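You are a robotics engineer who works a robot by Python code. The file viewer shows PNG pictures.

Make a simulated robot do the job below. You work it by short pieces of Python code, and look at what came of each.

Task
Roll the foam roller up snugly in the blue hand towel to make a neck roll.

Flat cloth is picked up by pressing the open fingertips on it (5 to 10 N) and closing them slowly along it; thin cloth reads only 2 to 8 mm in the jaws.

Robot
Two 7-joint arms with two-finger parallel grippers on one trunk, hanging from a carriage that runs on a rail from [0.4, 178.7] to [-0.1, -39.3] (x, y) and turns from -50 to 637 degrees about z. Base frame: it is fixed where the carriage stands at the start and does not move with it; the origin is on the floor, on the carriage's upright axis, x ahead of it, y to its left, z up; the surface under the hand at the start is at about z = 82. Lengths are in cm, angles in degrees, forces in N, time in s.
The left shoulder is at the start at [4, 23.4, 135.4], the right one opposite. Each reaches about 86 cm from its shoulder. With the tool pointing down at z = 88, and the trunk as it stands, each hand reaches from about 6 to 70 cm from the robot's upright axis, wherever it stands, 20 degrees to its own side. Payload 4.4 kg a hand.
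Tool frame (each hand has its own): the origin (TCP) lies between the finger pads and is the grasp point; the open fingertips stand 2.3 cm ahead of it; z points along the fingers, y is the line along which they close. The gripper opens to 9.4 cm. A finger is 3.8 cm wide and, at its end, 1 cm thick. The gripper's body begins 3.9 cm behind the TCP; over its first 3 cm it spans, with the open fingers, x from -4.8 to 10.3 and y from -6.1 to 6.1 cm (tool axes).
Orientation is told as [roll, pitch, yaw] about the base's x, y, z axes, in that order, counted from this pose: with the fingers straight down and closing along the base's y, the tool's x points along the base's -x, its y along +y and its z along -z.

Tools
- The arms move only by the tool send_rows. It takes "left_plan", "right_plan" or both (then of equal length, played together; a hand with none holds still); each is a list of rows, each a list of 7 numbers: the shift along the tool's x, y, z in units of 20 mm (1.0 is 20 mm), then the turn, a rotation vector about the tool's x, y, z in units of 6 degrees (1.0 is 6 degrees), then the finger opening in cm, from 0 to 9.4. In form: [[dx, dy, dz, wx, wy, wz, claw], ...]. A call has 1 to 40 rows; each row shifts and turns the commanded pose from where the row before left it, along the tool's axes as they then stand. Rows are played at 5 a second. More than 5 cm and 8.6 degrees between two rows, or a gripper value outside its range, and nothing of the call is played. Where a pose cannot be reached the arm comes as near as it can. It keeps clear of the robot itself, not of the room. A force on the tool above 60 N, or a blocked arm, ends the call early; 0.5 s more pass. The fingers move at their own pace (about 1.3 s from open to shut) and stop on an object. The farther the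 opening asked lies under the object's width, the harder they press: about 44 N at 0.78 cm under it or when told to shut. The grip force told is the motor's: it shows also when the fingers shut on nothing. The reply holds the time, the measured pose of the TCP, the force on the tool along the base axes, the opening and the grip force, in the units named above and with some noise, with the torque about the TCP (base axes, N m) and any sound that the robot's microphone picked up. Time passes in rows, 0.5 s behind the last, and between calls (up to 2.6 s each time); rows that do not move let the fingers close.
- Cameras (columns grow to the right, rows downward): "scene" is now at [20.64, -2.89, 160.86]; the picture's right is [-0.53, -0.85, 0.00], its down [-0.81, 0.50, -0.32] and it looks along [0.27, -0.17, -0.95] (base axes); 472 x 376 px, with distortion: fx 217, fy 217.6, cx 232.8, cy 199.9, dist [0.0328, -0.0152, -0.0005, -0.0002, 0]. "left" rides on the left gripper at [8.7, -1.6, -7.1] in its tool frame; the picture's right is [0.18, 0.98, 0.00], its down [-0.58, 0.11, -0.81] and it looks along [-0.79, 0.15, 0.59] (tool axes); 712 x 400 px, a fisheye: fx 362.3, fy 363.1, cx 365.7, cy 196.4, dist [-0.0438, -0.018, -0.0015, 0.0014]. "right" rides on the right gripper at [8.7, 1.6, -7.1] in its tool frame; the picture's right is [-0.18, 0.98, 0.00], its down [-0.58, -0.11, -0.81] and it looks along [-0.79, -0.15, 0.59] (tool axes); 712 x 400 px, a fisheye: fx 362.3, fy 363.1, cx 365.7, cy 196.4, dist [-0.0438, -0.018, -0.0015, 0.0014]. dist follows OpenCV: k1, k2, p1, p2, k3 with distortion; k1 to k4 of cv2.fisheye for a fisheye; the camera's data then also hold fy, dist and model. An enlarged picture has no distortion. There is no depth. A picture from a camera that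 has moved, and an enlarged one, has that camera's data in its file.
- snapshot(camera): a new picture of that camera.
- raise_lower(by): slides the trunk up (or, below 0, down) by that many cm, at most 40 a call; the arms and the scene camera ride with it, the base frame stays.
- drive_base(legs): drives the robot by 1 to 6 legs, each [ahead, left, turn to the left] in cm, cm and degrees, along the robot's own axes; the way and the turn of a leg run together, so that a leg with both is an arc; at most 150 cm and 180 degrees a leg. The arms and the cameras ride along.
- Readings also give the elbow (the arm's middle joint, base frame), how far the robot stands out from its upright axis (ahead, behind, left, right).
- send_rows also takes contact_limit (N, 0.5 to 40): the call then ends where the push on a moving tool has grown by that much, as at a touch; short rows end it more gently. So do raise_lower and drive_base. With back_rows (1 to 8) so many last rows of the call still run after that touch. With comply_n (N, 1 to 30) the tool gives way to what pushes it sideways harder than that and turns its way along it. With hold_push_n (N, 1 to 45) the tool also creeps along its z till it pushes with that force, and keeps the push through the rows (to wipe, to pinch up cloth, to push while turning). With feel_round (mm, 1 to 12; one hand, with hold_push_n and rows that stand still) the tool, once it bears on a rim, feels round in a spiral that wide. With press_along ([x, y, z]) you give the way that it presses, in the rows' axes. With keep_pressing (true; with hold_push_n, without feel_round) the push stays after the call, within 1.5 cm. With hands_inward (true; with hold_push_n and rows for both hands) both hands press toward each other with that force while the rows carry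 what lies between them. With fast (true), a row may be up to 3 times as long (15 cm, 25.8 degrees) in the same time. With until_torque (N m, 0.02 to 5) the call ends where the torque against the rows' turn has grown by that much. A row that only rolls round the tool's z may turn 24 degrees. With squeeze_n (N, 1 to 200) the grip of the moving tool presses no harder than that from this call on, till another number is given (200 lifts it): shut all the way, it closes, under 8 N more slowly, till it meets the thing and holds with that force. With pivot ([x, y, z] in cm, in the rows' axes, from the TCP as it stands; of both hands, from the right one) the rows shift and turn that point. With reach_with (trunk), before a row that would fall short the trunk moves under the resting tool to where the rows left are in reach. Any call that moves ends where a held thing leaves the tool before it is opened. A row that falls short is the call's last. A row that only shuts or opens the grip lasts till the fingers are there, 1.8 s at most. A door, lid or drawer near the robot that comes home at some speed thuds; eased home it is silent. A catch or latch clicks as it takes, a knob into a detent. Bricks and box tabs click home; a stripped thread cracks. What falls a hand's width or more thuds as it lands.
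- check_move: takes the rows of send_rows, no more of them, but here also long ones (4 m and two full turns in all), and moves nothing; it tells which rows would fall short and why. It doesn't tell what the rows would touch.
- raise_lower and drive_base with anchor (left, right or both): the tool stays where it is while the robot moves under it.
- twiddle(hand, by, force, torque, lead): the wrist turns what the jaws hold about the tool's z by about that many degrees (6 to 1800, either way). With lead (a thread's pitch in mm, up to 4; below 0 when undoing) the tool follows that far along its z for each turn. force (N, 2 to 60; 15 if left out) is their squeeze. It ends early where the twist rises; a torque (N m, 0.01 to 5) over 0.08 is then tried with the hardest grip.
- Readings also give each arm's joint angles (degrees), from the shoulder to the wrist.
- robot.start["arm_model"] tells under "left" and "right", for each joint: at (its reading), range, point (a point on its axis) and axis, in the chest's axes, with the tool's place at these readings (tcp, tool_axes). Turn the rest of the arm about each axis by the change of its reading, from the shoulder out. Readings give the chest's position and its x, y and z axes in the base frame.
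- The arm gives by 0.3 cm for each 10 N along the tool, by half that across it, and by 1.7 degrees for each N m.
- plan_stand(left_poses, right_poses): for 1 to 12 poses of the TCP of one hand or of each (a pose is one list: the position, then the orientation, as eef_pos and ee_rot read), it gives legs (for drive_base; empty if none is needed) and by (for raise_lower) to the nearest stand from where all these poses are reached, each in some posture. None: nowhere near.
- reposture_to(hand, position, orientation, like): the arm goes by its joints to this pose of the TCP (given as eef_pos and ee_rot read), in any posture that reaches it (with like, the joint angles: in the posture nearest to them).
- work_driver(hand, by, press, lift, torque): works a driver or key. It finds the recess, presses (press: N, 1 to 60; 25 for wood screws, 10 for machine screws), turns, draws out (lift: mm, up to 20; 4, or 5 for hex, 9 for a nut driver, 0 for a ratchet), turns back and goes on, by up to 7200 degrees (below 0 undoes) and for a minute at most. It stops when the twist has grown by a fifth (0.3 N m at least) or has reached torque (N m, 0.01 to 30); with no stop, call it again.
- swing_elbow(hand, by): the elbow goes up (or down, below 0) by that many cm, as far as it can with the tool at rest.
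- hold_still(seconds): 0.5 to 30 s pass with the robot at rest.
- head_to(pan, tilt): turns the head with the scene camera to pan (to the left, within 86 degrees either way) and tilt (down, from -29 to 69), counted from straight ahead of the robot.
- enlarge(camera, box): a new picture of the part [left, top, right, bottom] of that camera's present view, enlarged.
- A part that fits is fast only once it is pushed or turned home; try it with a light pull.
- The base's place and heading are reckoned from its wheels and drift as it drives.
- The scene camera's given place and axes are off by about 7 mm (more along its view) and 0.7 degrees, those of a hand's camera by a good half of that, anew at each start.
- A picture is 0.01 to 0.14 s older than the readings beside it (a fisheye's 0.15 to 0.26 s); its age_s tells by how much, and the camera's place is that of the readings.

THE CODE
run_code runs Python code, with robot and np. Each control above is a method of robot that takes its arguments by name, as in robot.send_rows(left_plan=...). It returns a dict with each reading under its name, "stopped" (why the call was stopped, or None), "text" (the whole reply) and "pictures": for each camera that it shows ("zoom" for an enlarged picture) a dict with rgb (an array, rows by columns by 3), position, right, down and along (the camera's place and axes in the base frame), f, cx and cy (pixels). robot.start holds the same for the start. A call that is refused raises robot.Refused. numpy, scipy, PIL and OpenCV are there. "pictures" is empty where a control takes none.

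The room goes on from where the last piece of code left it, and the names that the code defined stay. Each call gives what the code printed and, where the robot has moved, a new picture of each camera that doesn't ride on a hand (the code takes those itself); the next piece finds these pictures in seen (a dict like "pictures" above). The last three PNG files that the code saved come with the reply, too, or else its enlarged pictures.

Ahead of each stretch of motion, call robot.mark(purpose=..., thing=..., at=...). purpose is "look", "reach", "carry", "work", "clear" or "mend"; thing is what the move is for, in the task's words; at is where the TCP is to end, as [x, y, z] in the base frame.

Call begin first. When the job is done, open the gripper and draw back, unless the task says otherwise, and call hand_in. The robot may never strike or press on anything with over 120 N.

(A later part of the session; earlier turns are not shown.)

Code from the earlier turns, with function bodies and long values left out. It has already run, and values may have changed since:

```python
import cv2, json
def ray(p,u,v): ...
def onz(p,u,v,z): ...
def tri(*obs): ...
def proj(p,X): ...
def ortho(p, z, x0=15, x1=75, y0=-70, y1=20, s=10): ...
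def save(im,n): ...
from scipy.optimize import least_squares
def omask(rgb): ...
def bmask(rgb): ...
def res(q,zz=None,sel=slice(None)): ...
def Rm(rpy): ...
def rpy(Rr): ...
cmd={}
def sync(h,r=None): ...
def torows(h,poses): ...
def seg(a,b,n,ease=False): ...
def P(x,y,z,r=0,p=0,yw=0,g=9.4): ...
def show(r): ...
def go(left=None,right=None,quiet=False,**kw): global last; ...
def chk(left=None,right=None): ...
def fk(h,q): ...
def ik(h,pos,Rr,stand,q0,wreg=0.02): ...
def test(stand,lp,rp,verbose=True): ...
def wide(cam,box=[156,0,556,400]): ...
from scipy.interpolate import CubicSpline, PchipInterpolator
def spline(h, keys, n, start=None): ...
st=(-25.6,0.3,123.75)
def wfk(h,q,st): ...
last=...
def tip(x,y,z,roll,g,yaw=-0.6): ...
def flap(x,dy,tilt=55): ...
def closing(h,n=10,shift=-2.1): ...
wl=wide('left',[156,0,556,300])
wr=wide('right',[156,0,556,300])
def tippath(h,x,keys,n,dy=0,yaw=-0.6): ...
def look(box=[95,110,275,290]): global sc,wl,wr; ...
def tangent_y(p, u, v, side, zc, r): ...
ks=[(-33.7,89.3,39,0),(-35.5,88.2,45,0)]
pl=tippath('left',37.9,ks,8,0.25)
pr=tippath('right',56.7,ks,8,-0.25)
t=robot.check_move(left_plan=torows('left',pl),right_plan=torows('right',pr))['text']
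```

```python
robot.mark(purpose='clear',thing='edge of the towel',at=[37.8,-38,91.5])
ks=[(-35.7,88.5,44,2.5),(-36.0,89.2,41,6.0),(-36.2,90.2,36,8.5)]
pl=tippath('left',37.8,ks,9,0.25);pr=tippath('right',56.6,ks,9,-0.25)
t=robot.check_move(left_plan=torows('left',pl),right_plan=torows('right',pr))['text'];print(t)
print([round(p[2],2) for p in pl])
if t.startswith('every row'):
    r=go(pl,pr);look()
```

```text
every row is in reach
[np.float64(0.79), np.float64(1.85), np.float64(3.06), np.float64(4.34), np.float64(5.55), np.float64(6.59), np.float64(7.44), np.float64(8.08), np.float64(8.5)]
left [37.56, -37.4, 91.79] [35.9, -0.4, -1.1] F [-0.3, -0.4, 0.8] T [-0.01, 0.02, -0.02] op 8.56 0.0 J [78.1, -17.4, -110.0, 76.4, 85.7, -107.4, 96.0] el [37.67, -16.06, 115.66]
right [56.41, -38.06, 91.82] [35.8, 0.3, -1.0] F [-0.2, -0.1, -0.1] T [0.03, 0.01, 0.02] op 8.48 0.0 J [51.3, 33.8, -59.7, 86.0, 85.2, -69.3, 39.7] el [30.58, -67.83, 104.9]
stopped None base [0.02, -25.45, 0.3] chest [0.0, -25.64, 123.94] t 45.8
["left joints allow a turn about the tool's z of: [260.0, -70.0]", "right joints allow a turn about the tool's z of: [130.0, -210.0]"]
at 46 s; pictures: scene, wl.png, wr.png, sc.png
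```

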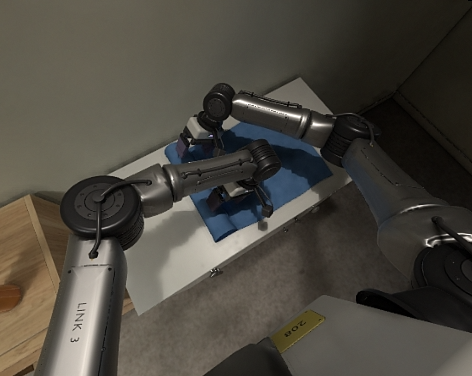

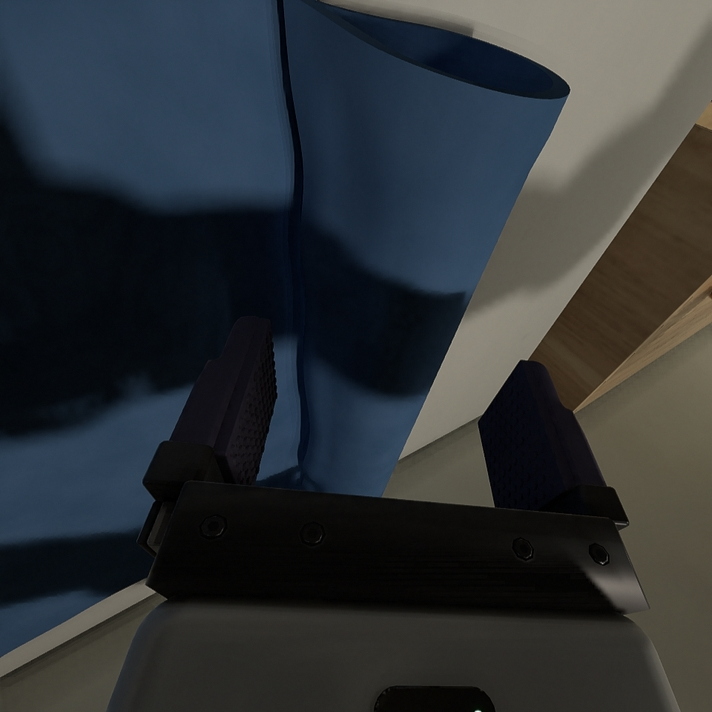

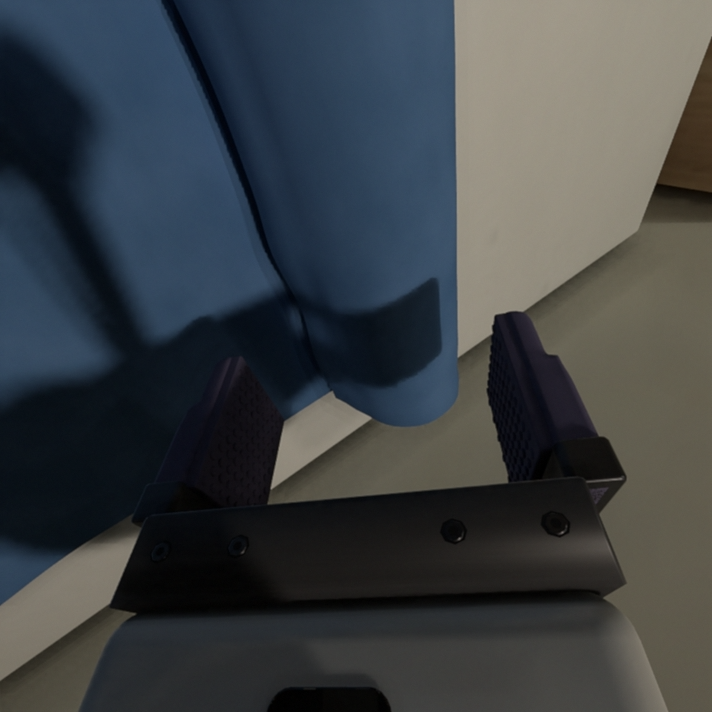

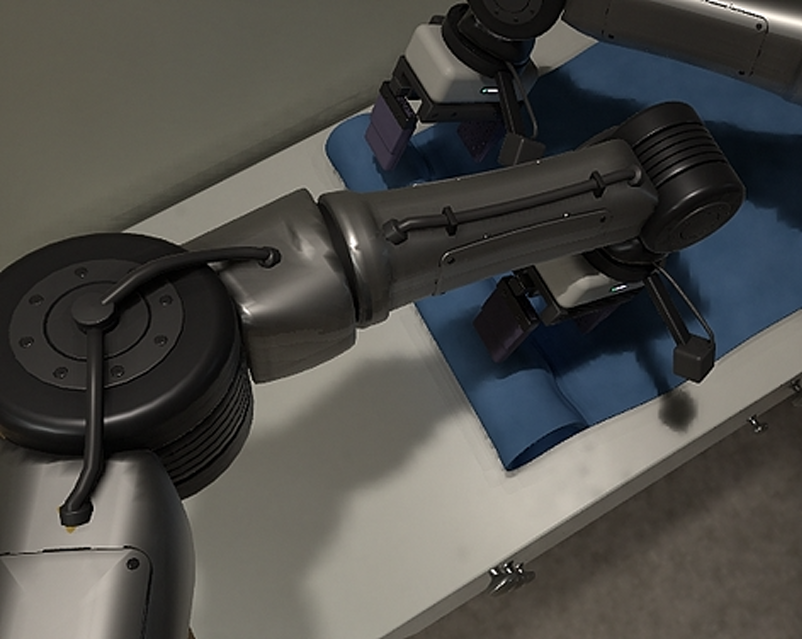

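```python
def lefts(w,vs,zc,r):
    m=bmask(w['rgb']);out=[]
    for v in vs:
        u=np.where(m[v])[0]
        if len(u): out.append(tuple(float(x) for x in tangent_y(w,u.max()+.5,v,1,zc,r)))
    return out
print('l',lefts(wl,(110,200,300,400,480),85.25,3.3));print('r',lefts(wr,(5,100,200,300),85.25,3.3))
print('edge l',[onz(wl,u,v,82.5).round(1) for u,v in ((279,5),(293,150),(293,250),(300,400))])
print('edge r',[onz(wr,u,v,82.5).round(1) for u,v in ((163,5),(230,150),(275,275),(328,388))])
S3=robot.enlarge(camera='scene',box=[140,90,350,260])['pictures']['zoom']
save(ortho(S3,82.4,20,72,-85,-15,13),'o0.png')
```

```text
l [(-30.96, 30.5), (-31.25, 33.1), (-31.41, 37.4), (-10.58, 55.0), (-395.28, -306.4)]
r [(-32.87, 48.7), (-32.91, 50.6), (-32.9, 53.4), (-32.96, 57.8)]
edge l [array([ 30. , -36.2,  82.5]), array([ 33.3, -35.9,  82.5]), array([ 36.9, -36. ,  82.5]), array([ 47.3, -35.8,  82.5])]
edge r [array([ 47.1, -36.7,  82.5]), array([ 50.4, -36.6,  82.5]), array([ 55. , -37.1,  82.5]), array([ 62.6, -37. ,  82.5])]
at 46 s; pictures: o0.png
```

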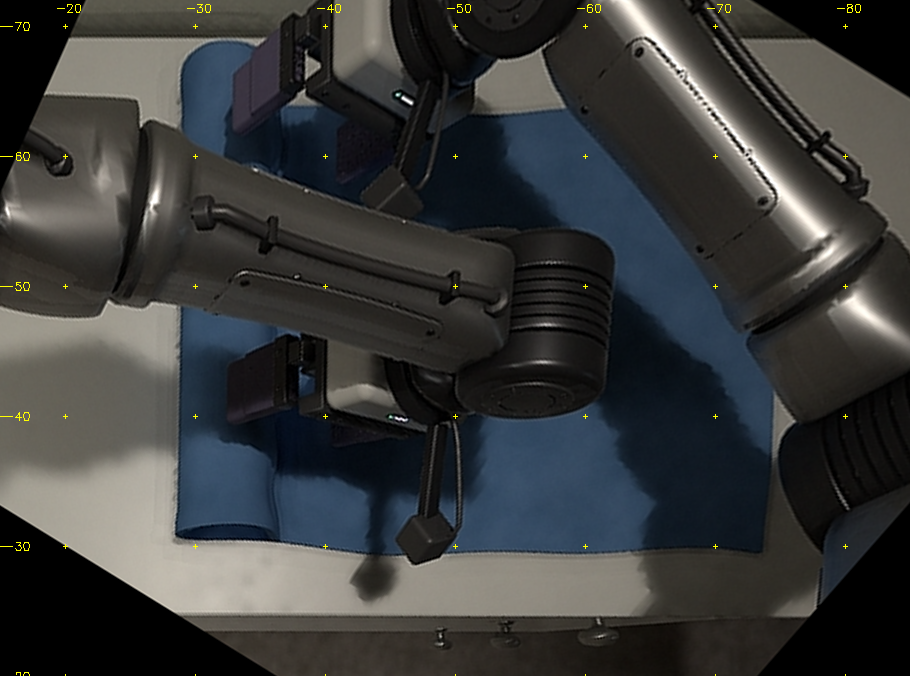

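```python
YAW=-1.0
def G(x,yc,zc,th,d,g,yaw=None):
    Q=Rm([th,0,YAW if yaw is None else yaw]);return [np.array([x,yc,zc])+(d-2.3)*Q[:,2],Q,g]
def gpath(keys,n,ease=.5,yaw=None):
    # keys rows: x,yc,zc,th,d,g (first is the start)
    K=np.array(keys,float);D=np.abs(np.diff(K,axis=0))
    d=np.sqrt((D[:,:3]**2).sum(1)+(0.12*D[:,3])**2+D[:,4]**2+(0.6*D[:,5])**2)+1e-3
    s=np.r_[0,np.cumsum(d)];f=PchipInterpolator(s/s[-1],K)
    t=np.arange(1,n+1)/n;t=(1-ease)*t+ease*(3*t*t-2*t**3)
    return [G(*f(u),yaw=yaw) for u in t]
def key_now(h,yc,zc):
    # present commanded pose as a key about an axis near (yc,zc)
    c=cmd[h];tp=c[0]+2.3*c[1][:,2];d=(tp-np.array([tp[0],yc,zc]))@c[1][:,2];C=tp-d*c[1][:,2]
    return [C[0],C[1],C[2],rpy(c[1])[0],d,c[2]]
ZC=85.4;XL,XR=37.8,56.5;yl,yr=-31.85,-32.35
robot.mark(purpose='reach',thing='foam roller with the towel flap on it',at=[37.8,-31.6,86.9])
pl=gpath([key_now('left',yl,ZC),[XL,yl,ZC,10,-3.6,9.4],[XL,yl,ZC,-7,-1.2,9.4],[XL,yl,ZC,-10,0.8,9.4]],12)
pr=gpath([key_now('right',yr,ZC),[XR,yr,ZC,10,-3.6,9.4],[XR,yr,ZC,-7,-1.2,9.4],[XR,yr,ZC,-10,0.8,9.4]],12)
pl+=[G(XL,yl,ZC,-10,0.8,g) for g in (8.4,7.4,6.4,5.0,5.0)];pr+=[G(XR,yr,ZC,-10,0.8,g) for g in (8.4,7.4,6.4,5.0,5.0)]
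t=robot.check_move(left_plan=torows('left',pl),right_plan=torows('right',pr))['text'];print(t)
if t.startswith('every row'):
    r=go(pl,pr,squeeze_n=12);look()
```

```text
every row is in reach
left [37.38, -31.88, 86.64] [-10.1, 0.0, -1.4] F [0.0, -0.2, 0.1] T [0.0, 0.02, 0.0] op 6.3 11.9 J [69.4, 12.1, -103.3, 104.6, 64.5, -69.1, 95.9] el [38.57, 2.78, 110.18]
right [56.35, -32.28, 86.54] [-10.4, 0.4, -1.4] F [0.8, 0.3, -0.6] T [0.03, -0.05, 0.0] op 6.36 10.4 J [63.0, 14.3, -81.6, 73.2, 59.7, -93.1, 60.0] el [37.24, -55.54, 107.44]
stopped None base [0.02, -25.45, 0.3] chest [-0.04, -25.65, 123.67] t 53.7
["left joints allow a turn about the tool's z of: [280.0, -130.0]", "right joints allow a turn about the tool's z of: [140.0, -230.0]"]
at 54 s; pictures: scene, wl.png, wr.png, sc.png
```

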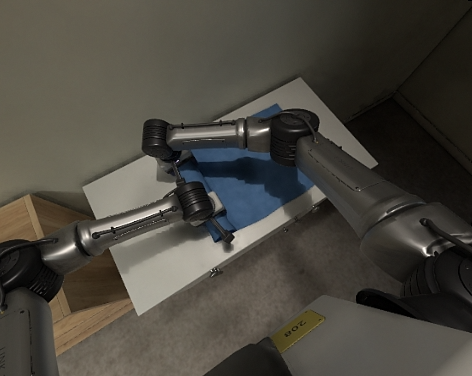

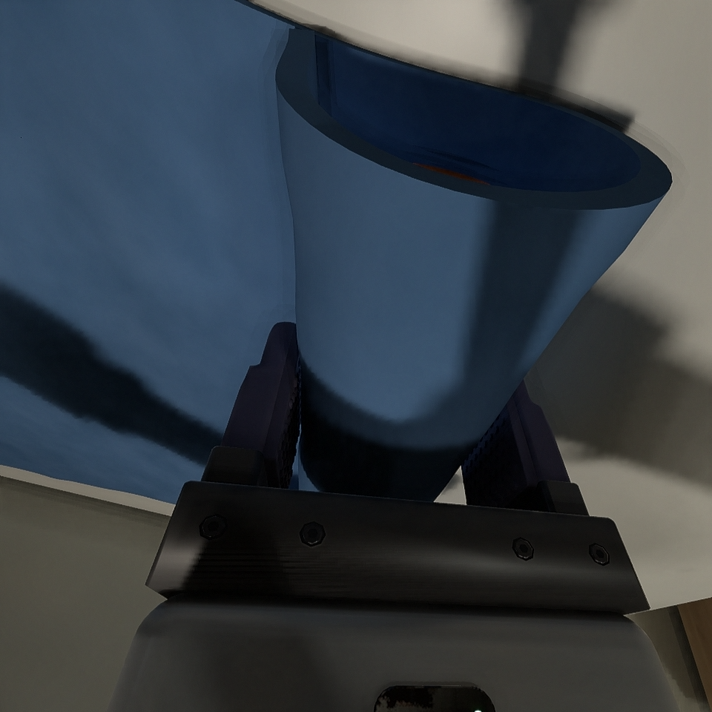

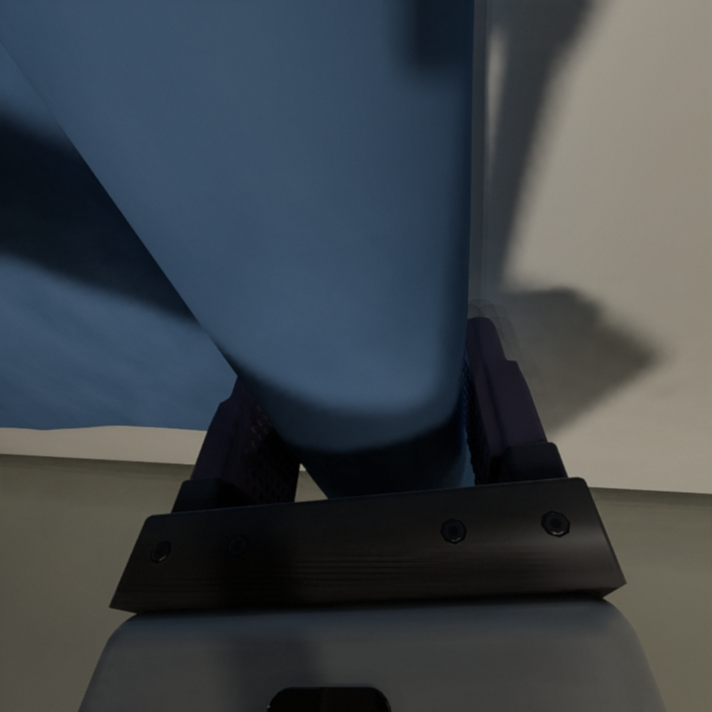

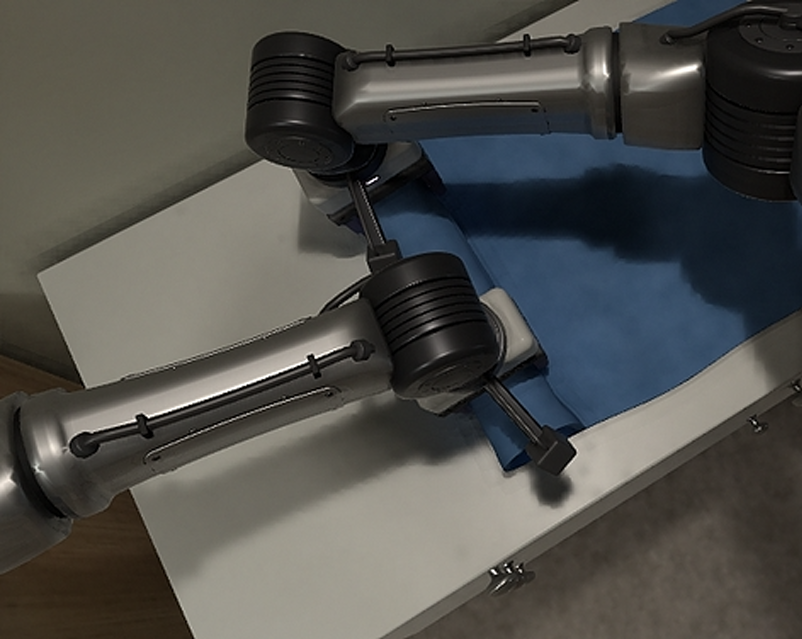

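```python
sync('left');sync('right')
def axis_key(h,zc):
    c=cmd[h];zt=c[1][:,2];s=(zc-c[0][2])/zt[2];C=c[0]+s*zt
    return [C[0],C[1],zc,rpy(c[1])[0],2.3-s,c[2]]
robot.mark(purpose='work',thing='roll the foam roller onto the edge of the towel',at=[37.4,-34,86.8])
YAW=-1.2
def stroke(h,steps,n,zc):
    k=axis_key(h,zc);print(h,np.round(k,2))
    return gpath([k]+[[k[0],k[1]-a,zc+l,th,k[4],k[5]] for th,l,a in steps],n)
steps=[(-4,1.5,0.2),(9,2.3,0.7),(24,2.2,1.1)]
kl=axis_key('left',ZC);kr=axis_key('right',ZC)
pl=stroke('left',steps,9,ZC);pr=stroke('right',steps,9,ZC)
t=robot.check_move(left_plan=torows('left',pl),right_plan=torows('right',pr))['text'];print(t)
if t.startswith('every row'):
    r=go(pl,pr);look()
```

```text
left [ 37.37 -32.1   85.4  -10.1    1.04   5.  ]
right [ 56.34 -32.49  85.4  -10.4    1.14   5.  ]
every row is in reach
left [37.49, -33.58, 88.76] [24.0, -0.2, -1.1] F [-3.4, 0.9, -0.8] T [0.09, 0.12, -0.12] op 6.31 12.9 J [75.7, -6.5, -109.0, 88.6, 78.9, -96.8, 98.1] el [39.22, -9.58, 113.98]
right [56.41, -34.04, 88.76] [23.9, -0.3, -1.1] F [3.6, 0.9, -0.3] T [-0.11, -0.03, -0.04] op 6.38 10.1 J [54.3, 27.3, -66.7, 83.4, 73.8, -72.4, 48.3] el [32.75, -63.54, 104.72]
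stopped None base [0.02, -25.45, 0.3] chest [0.0, -25.71, 123.89] t 56.0
["left joints allow a turn about the tool's z of: [270.0, -80.0]", "right joints allow a turn about the tool's z of: [140.0, -220.0]"]
at 56 s; pictures: scene, wl.png, wr.png, sc.png
```

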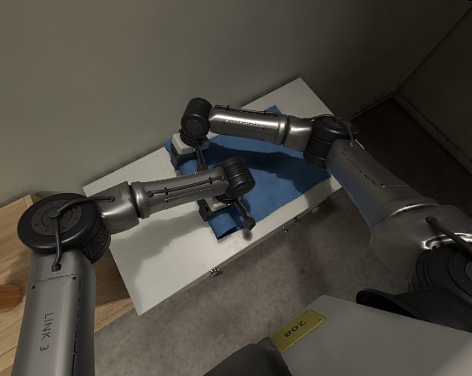

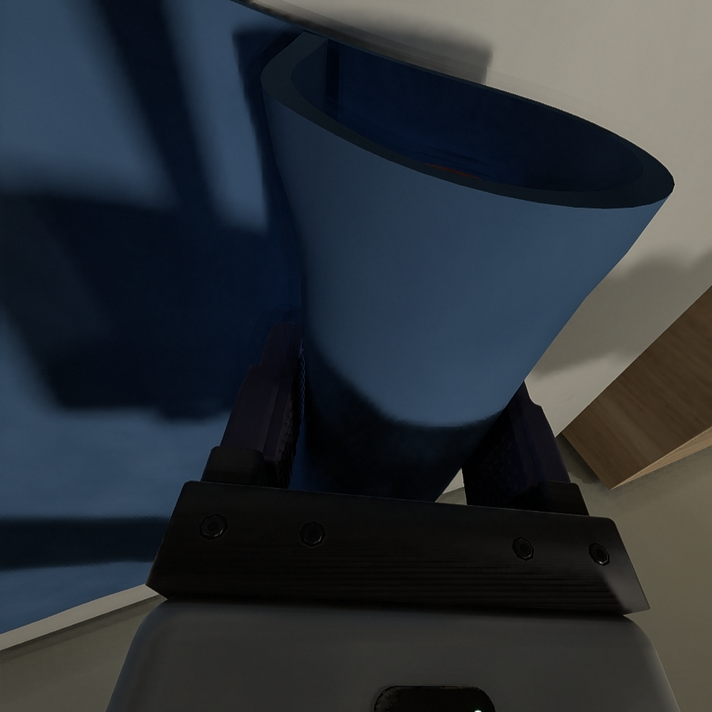

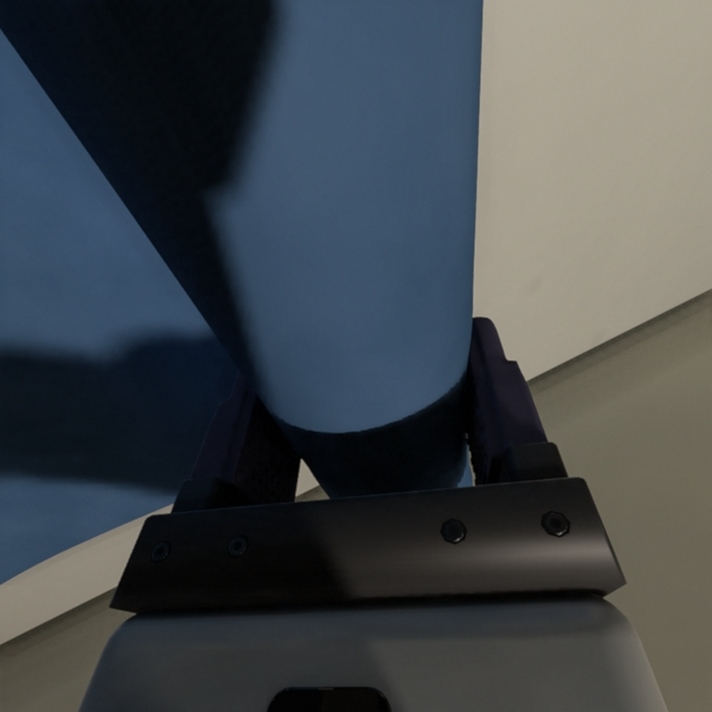

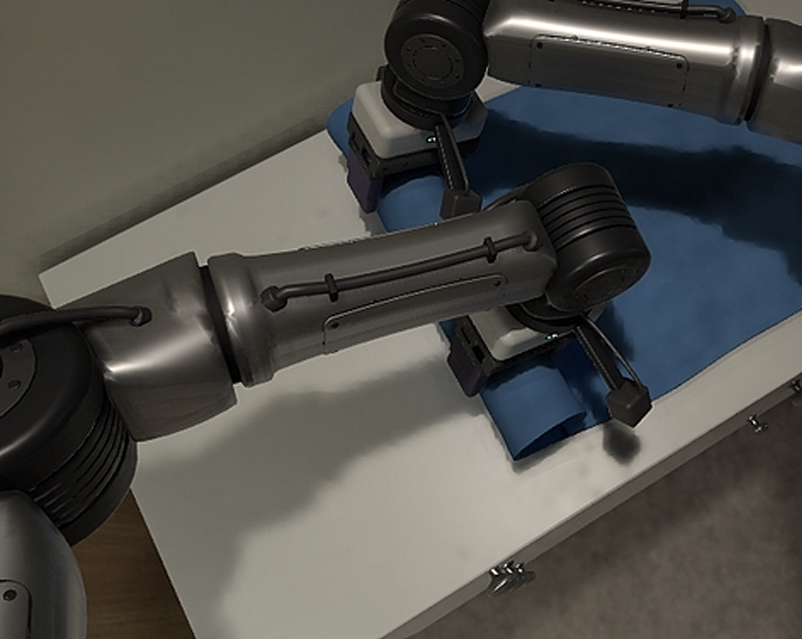

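```python
def cont(h,k,cur,steps,n):
    return gpath([[k[0],k[1]-a,k[2]+l,th,k[4],k[5]] for th,l,a in [cur]+steps],n)
s2=[(30,1.5,1.3),(32,0.35,1.5)]
r=go(cont('left',kl,steps[-1],s2,6),cont('right',kr,steps[-1],s2,6));look()
```

```text
left [37.48, -34.22, 86.78] [32.0, -0.3, -1.2] F [0.2, 0.0, -0.9] T [0.05, 0.07, 0.0] op 6.31 13.0 J [73.8, -11.5, -112.3, 80.9, 79.6, -101.2, 96.3] el [38.25, -12.4, 112.53]
right [56.32, -34.52, 86.66] [31.8, 0.0, -1.2] F [-0.1, -0.2, 0.4] T [-0.05, 0.02, 0.03] op 6.35 10.8 J [49.9, 28.2, -63.3, 81.0, 78.5, -66.7, 41.0] el [31.26, -64.18, 102.84]
stopped None base [0.02, -25.45, 0.3] chest [0.01, -25.72, 123.9] t 57.6
["left joints allow a turn about the tool's z of: [260.0, -80.0]", "right joints allow a turn about the tool's z of: [130.0, -210.0]"]
at 58 s; pictures: scene, wl.png, wr.png, sc.png
```

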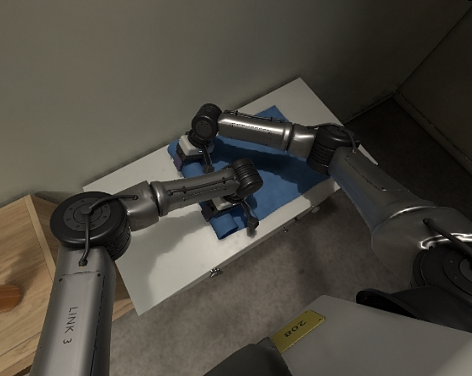

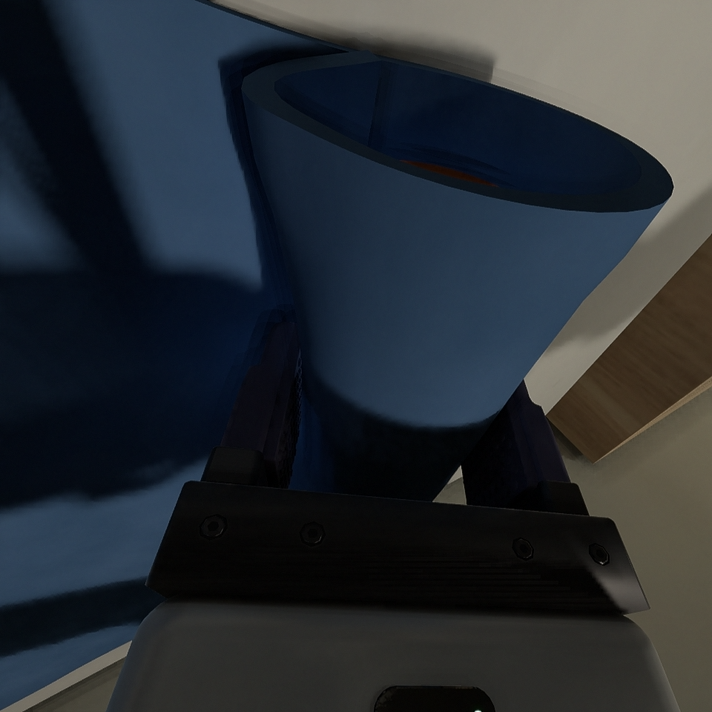

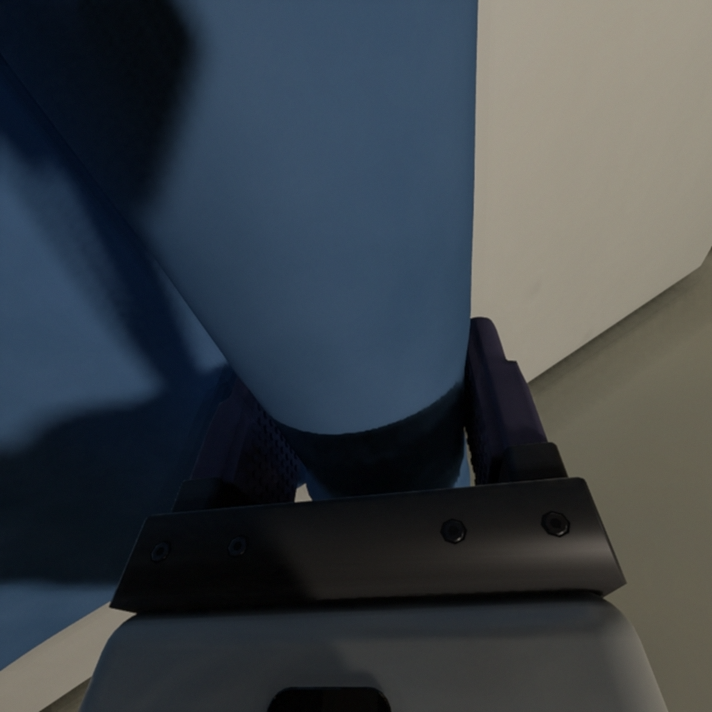

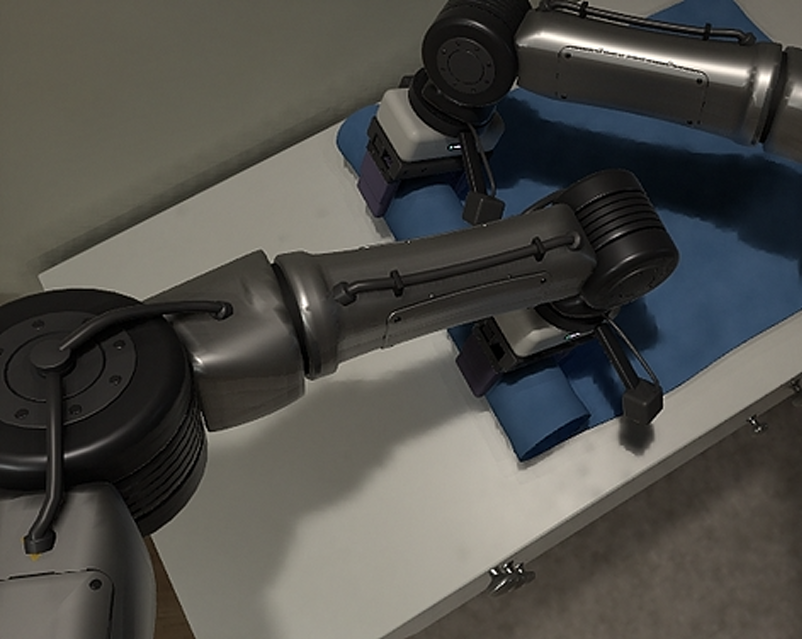

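```python
def regrip(h,zc,th0,d=0.85,gmid=9.1,gend=8.2,gshut=5.0,n=11,dx=0,yc=None,z2=None,touch=6.4):
    k=axis_key(h,zc);x,y,_,th,d0,_=k
    y2=y if yc is None else yc;z2=zc if z2 is None else z2
    rows=[G(x,y,zc,th,d0-0.2,touch+0.9),G(x,y,zc,th-1,d0-0.6,min(gmid,touch+1.9)),G(x,y,zc,th-4,d0-1.0,gmid)]
    mid=gpath([[x,y,zc,th-4,d0-1.0,gmid],[x+dx*.5,(y+y2)/2,(zc+z2)/2,0,-0.3,gmid],[x+dx,y2,z2,th0+7,0.1,gmid],[x+dx,y2,z2,th0,d-0.25,gmid]],n,ease=.35)
    mid[-1][2]=gend;mid[-2][2]=(gend+gmid)/2 if gmid-gend>0.6 else gend
    rows+=mid
    rows+=[G(x+dx,y2,z2,th0,d,touch+0.6)]+[G(x+dx,y2,z2,th0,d,gshut)]*2
    return rows
robot.mark(purpose='reach',thing='roll of towel and foam roller, new grip further back',at=[37.4,-32.8,87])
ZC=85.75
a=regrip('left',ZC,-32);b=regrip('right',ZC,-32)
pl=a+[a[-1]]*len(b);pr=[cmd['right']]*len(a)+b
print(len(pl))
t=robot.check_move(left_plan=torows('left',pl),right_plan=torows('right',pr))['text'];print(t)
if t.startswith('every row'):
    r=go(pl,pr);look()
```

```text
34
every row is in reach
left [37.5, -32.79, 86.92] [-32.0, 0.0, -1.0] F [-0.1, 1.2, 0.1] T [-0.02, 0.04, -0.02] op 6.41 7.6 J [62.9, 20.1, -98.9, 107.7, 59.4, -49.5, 90.8] el [35.95, 7.84, 106.93]
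right [56.23, -33.16, 87.06] [-32.2, -0.2, -1.3] F [1.1, -0.1, 0.0] T [0.02, 0.0, 0.01] op 6.35 10.2 J [66.9, 7.2, -91.3, 65.5, 55.4, -105.5, 62.1] el [38.64, -50.53, 109.03]
stopped None base [0.02, -25.45, 0.3] chest [0.0, -25.71, 123.9] t 67.5
["left joints allow a turn about the tool's z of: [360.0, -130.0]", "right joints allow a turn about the tool's z of: [120.0, -240.0]"]
at 68 s; pictures: scene, wl.png, wr.png, sc.png
```

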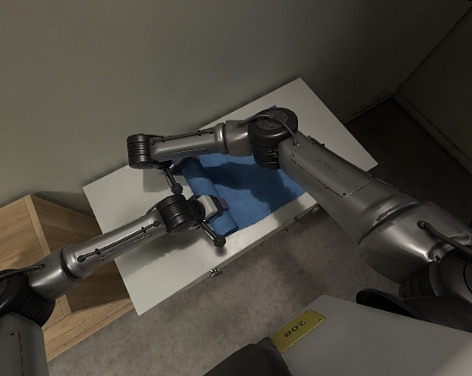

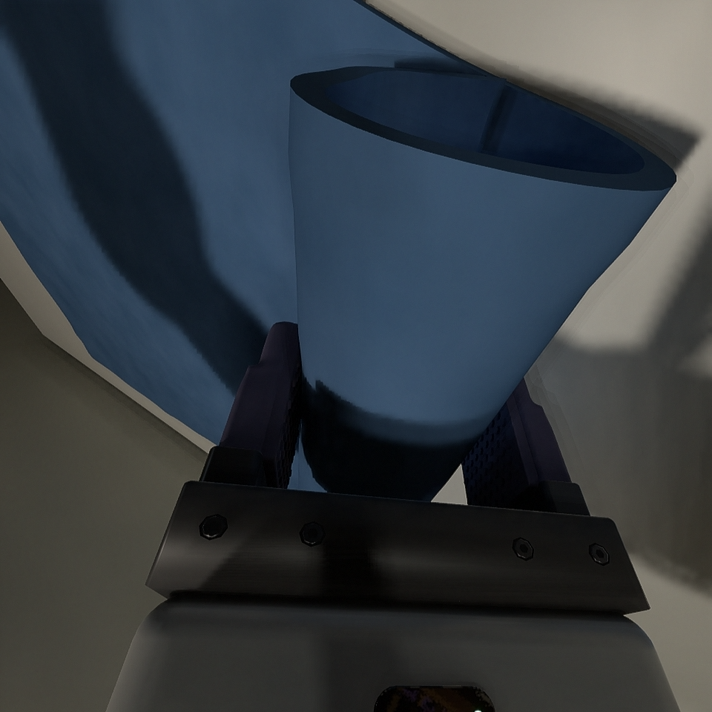

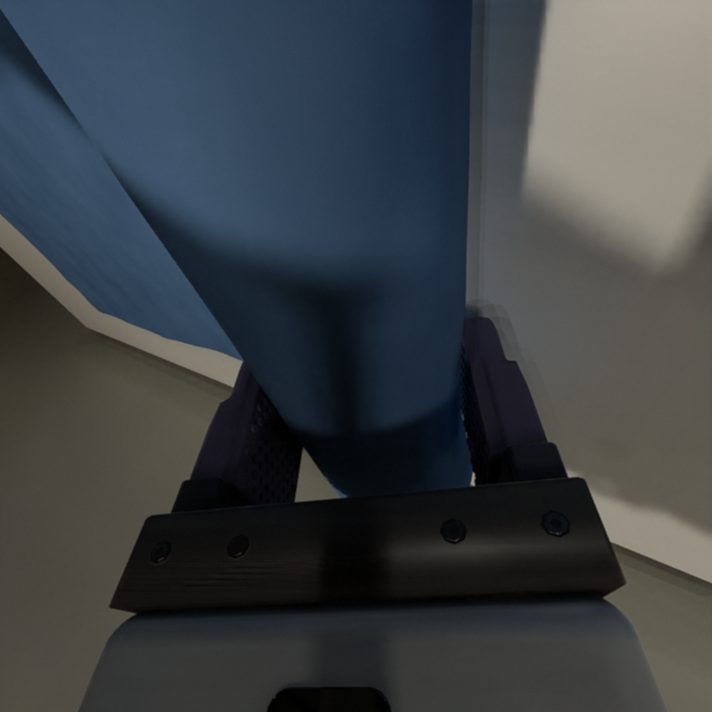

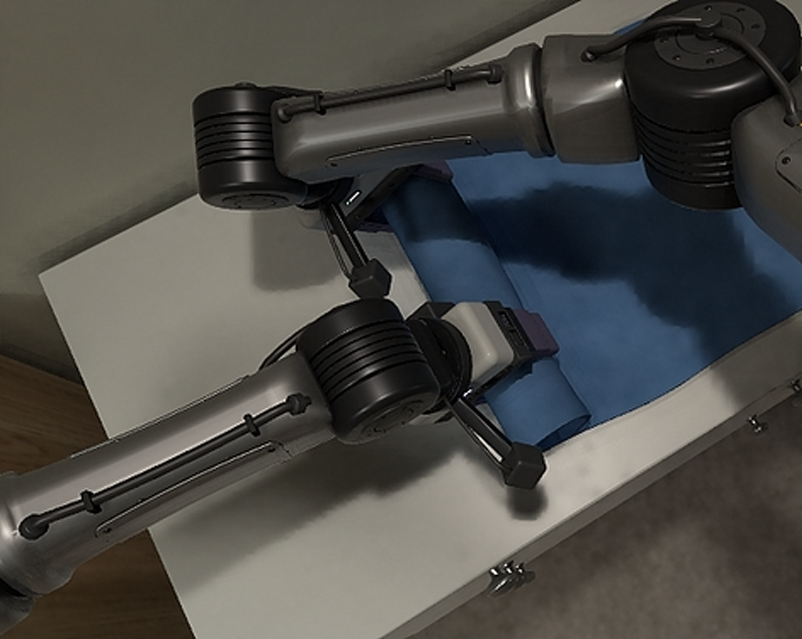

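```python
def roll(h,zc,th1,rho,n=11,z2=None,k=0.87):
    a=axis_key(h,zc);adv=k*rho*np.radians(th1-a[3]);z2=zc if z2 is None else z2
    return gpath([a,[a[0]+adv*np.sin(np.radians(-0.6)),a[1]-adv,z2,th1,a[4],a[5]]],n,ease=.4)
robot.mark(purpose='work',thing='roll the foam roller up in the towel',at=[37.4,-37.5,87])
pl=roll('left',ZC,34,3.15,z2=85.85);pr=roll('right',ZC,34,3.15,z2=85.85)
t=robot.check_move(left_plan=torows('left',pl),right_plan=torows('right',pr))['text'];print(t)
if t.startswith('every row'):
    r=go(pl,pr);ZC=85.85;look()
```

```text
every row is in reach
left [37.46, -37.59, 87.12] [33.8, 0.0, -1.0] F [0.9, -0.7, -1.1] T [0.04, 0.07, -0.05] op 6.41 8.5 J [72.7, -17.4, -112.0, 72.6, 80.7, -103.5, 93.8] el [36.99, -16.26, 112.45]
right [56.17, -38.02, 87.24] [34.1, -0.3, -1.4] F [0.3, 1.0, 2.2] T [-0.04, 0.12, -0.08] op 6.35 10.5 J [49.3, 32.7, -62.5, 82.5, 83.0, -65.3, 37.2] el [30.13, -66.99, 103.46]
stopped None base [0.03, -25.45, 0.3] chest [0.01, -25.75, 123.88] t 70.3
["left joints allow a turn about the tool's z of: [260.0, -80.0]", "right joints allow a turn about the tool's z of: [130.0, -210.0]"]
at 70 s; pictures: scene, wl.png, wr.png, sc.png
```

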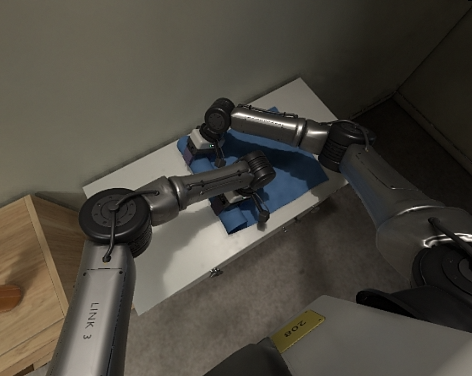

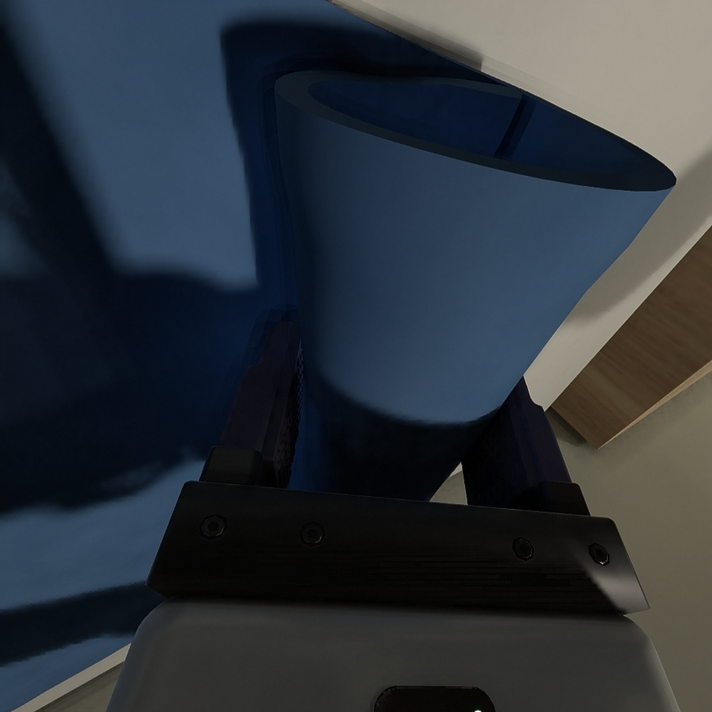

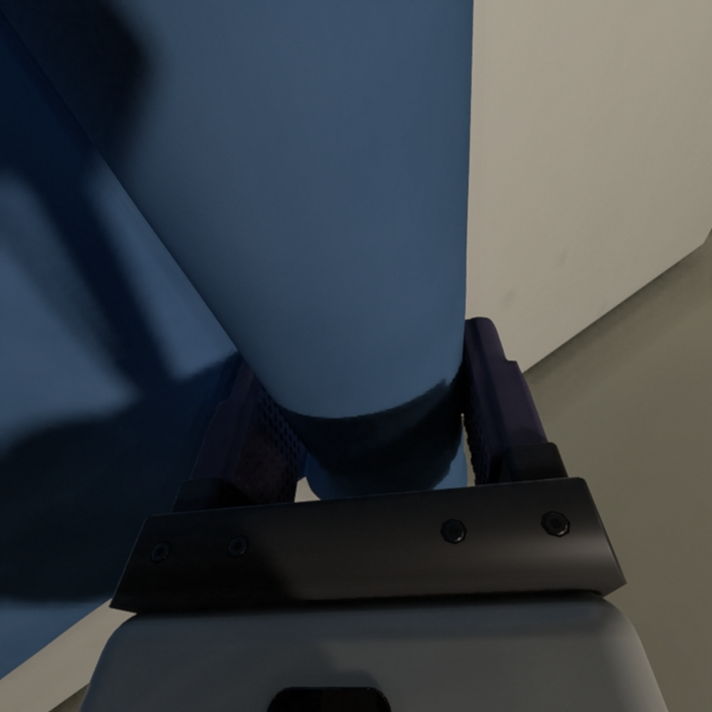

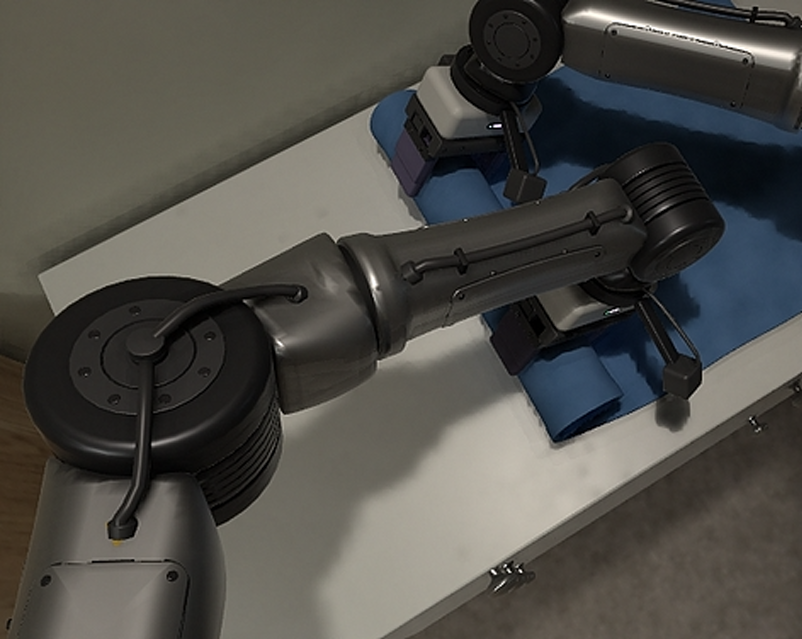

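```python
a=regrip('left',ZC,-32)[:3]
a+=spline('left',[(37,-37.6,90.8,20,0,-1,9.1),(30,-34,95.5,6,-6,-10,9.1),(19,-26,95,0,-25,-40,9.1)],16,start=a[-1])
b=regrip('right',ZC,-35,dx=46.8-56.2,yc=-37.0,touch=6.5,n=13,gend=8.3)
pr=[cmd['right']]*9+b[:-3];pl=a+[a[-1]]*(len(pr)-len(a))
print(len(pl),axis_key('left',ZC),axis_key('right',ZC))
t=robot.check_move(left_plan=torows('left',pl),right_plan=torows('right',pr))['text'];print(t)
q=np.array(last['left_joint angles'])
for p in a[::3]:
    q,e,pts,mg=ik('left',p[0],p[1],st,q);print(p[0].round(0),round(e,2),q.round(0),pts[3].round(0),pts[5].round(0))
```

```text
25 [np.float64(37.3415458423773), np.float64(-36.75764108513731), 85.85, np.float64(34.00000000000001), np.float64(0.850000000000001), np.float64(5.0)] [np.float64(56.30387386085003), np.float64(-37.14580671954884), 85.85, np.float64(34.00000000000001), np.float64(0.850000000000001), np.float64(5.0)]
left hand would fall short: row 18, 19 (row 18: joint 4 at its end (1 is at the shoulder); short by 1.0 cm and 3.0 degrees; the last pose is in reach with the trunk moved by 5.0 cm; with reach_with the robot looks for a place from which the rows are in reach)
[ 37. -38.  87.] 0.0 [  75.  -19. -115.   72.   84. -101.   94.] [ 37. -17. 114.] [ 37. -47. 101.]
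[ 37. -38.  89.] 0.0 [  76.  -15. -110.   78.   82.  -99.   96.] [ 38. -15. 114.] [ 37. -45. 103.]
[ 36. -37.  92.] 0.0 [  76.   -8. -103.   91.   78.  -96.  100.] [ 39. -10. 114.] [ 36. -42. 108.]
[ 31. -34.  95.] 0.0 [  78.   -1. -101.  113.   71.  -93.  107.] [ 40.  -6. 115.] [ 29. -36. 111.]
[ 26. -31.  95.] 0.0 [  78.    2. -105.  128.   60.  -92.  110.] [ 40.  -4. 115.] [ 22. -31. 111.]
[ 22. -28.  95.] 0.0 [  78.    3. -113.  141.   46.  -93.  110.] [ 40.  -3. 114.] [ 17. -25. 111.]
[ 19. -26.  95.] 1.92 [  86.   -4. -125.  144.   37.  -85.  117.] [ 41.  -7. 119.] [ 15. -23. 109.]
at 70 s; pictures: scene
```

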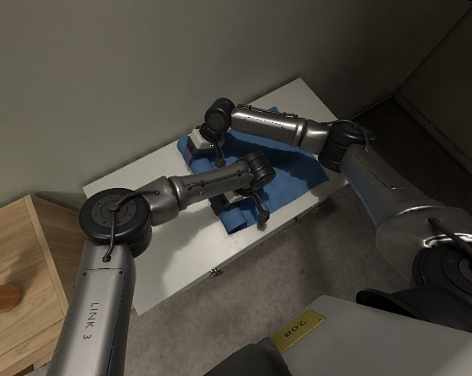

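```python
a=regrip('left',ZC,-32)[:3]
a+=spline('left',[(37,-37.6,90.8,20,0,-1,9.1),(30,-34,94.5,6,-5,-10,9.1),(21,-28,93,0,-18,-40,9.1)],16,start=a[-1])
pl=a+[a[-1]]*(len(pr)-len(a))
t=robot.check_move(left_plan=torows('left',pl),right_plan=torows('right',pr))['text'];print(t)
def look2(box=[150,90,330,260],lbox=[106,0,606,300]):
    global wl,wr,sc
    wl=wide('left',lbox);wr=wide('right',[106,0,606,300])
    sc=robot.enlarge(camera='scene',box=box)['pictures']['zoom']
    save(wl['rgb'],'wl.png');save(wr['rgb'],'wr.png');save(ortho(sc,85.9,20,72,-85,-25,14),'sc.png')
if t.startswith('every row'):
    robot.mark(purpose='reach',thing='middle of the towel roll, new grip further back',at=[46.8,-36.2,87])
    r=go(pl,pr);look2()
```

```text
every row is in reach
left [21.12, -28.02, 92.91] [0.2, -18.0, -40.1] F [0.4, -0.1, -0.1] T [0.0, 0.01, 0.03] op 9.11 0.0 J [78.7, 3.1, -118.4, 139.3, 42.6, -84.9, 103.6] el [40.52, -3.18, 115.27]
right [46.81, -36.14, 87.31] [-35.1, -0.3, -1.1] F [0.4, 0.3, -0.1] T [0.05, -0.01, 0.02] op 8.52 0.0 J [71.8, 16.0, -104.3, 90.8, 65.8, -106.3, 81.5] el [38.92, -56.5, 111.22]
stopped None base [0.02, -25.45, 0.3] chest [0.0, -25.78, 124.01] t 75.9
["left joints allow a turn about the tool's z of: [310.0, -110.0]", "right joints allow a turn about the tool's z of: [90.0, -250.0]"]
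at 76 s; pictures: scene, wl.png, wr.png, sc.png
```

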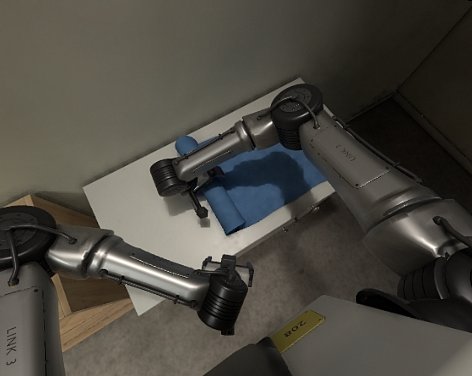

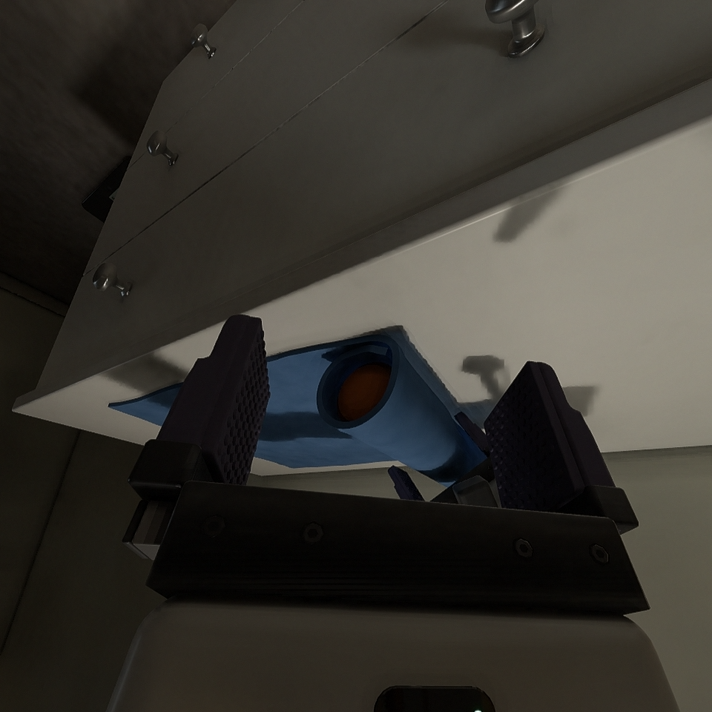

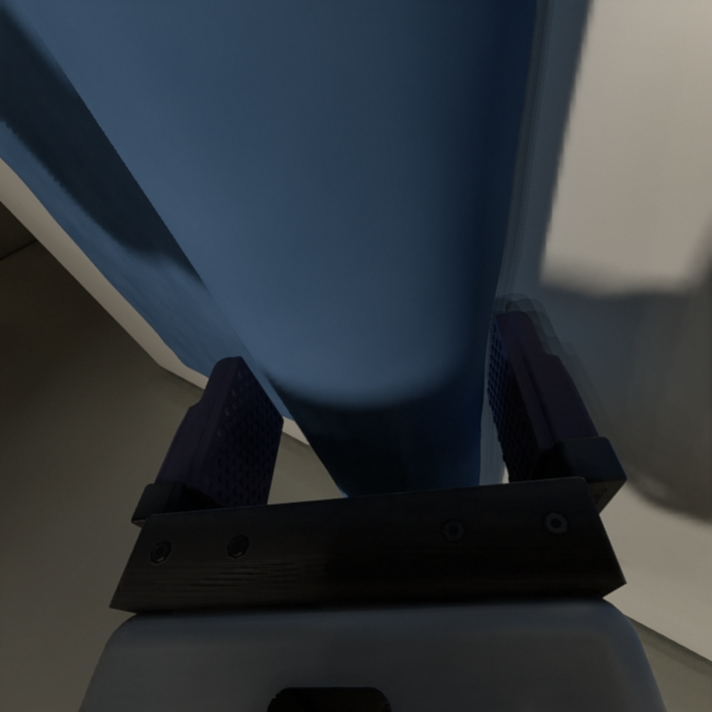

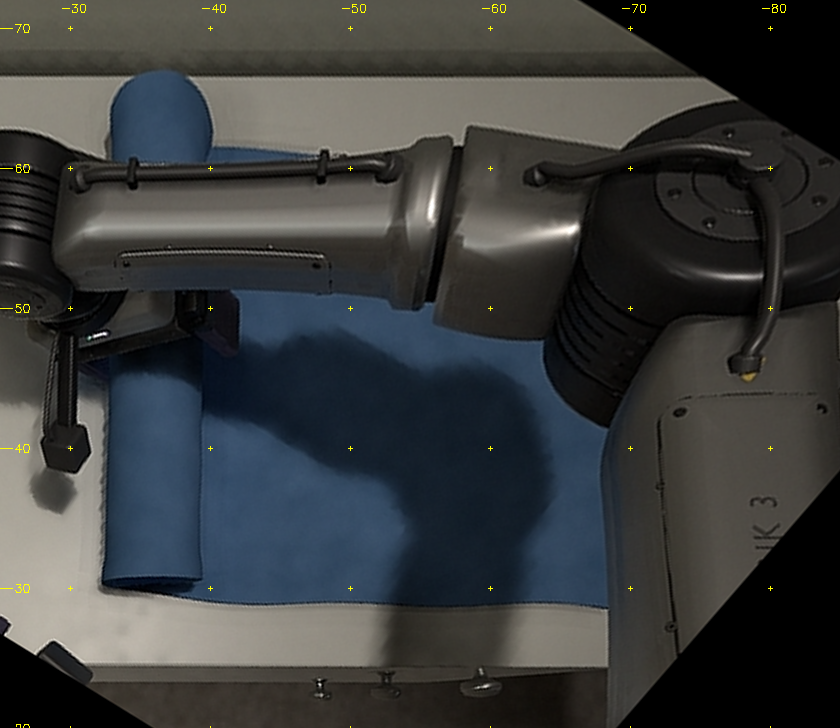

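```python
def endview(y,name='end.png',half=42):
    p=robot.snapshot(camera='left')['pictures']['left'];u,v=proj(p,[30,y,86])[0]
    e=robot.enlarge(camera='left',box=[u-half,v-half,u+half,v+half])['pictures']['zoom']
    im=np.rot90(e['rgb'],2).astype(float);im=np.clip(255*(im/255)**0.65*1.2,0,255).astype(np.uint8)
    save(im,name);return e
e=endview(-36.5)
def circ(p,uvL,uvR):
    # circle tangent to two outline rays, resting on z=82
    out=[]
    f=lambda q:[tangent_raw(p,*uvL,1,82+q[1],q[1])-q[0],tangent_raw(p,*uvR,-1,82+q[1],q[1])-q[0]]
    return least_squares(f,[-37,3.6]).x.round(2)
def tangent_raw(p,u,v,side,zc,r):
    o,d=ray(p,u,v);n=np.array([-d[2],d[1]]);n/=np.linalg.norm(n)
    return o[1]+(-side*r-n[1]*(zc-o[2]))/n[0]
print(tangent_y(wr,60,65,-1,85.85,3.35),tangent_y(wr,225,325,-1,85.85,3.35),tangent_y(wr,525,100,1,85.85,3.6),tangent_y(wr,497,300,1,85.85,3.6))
```

```text
(np.float64(-37.05), np.float64(37.9)) (np.float64(-37.34), np.float64(42.3)) (np.float64(-36.66), np.float64(39.7)) (np.float64(-36.88), np.float64(43.4))
at 76 s; pictures: end.png
```

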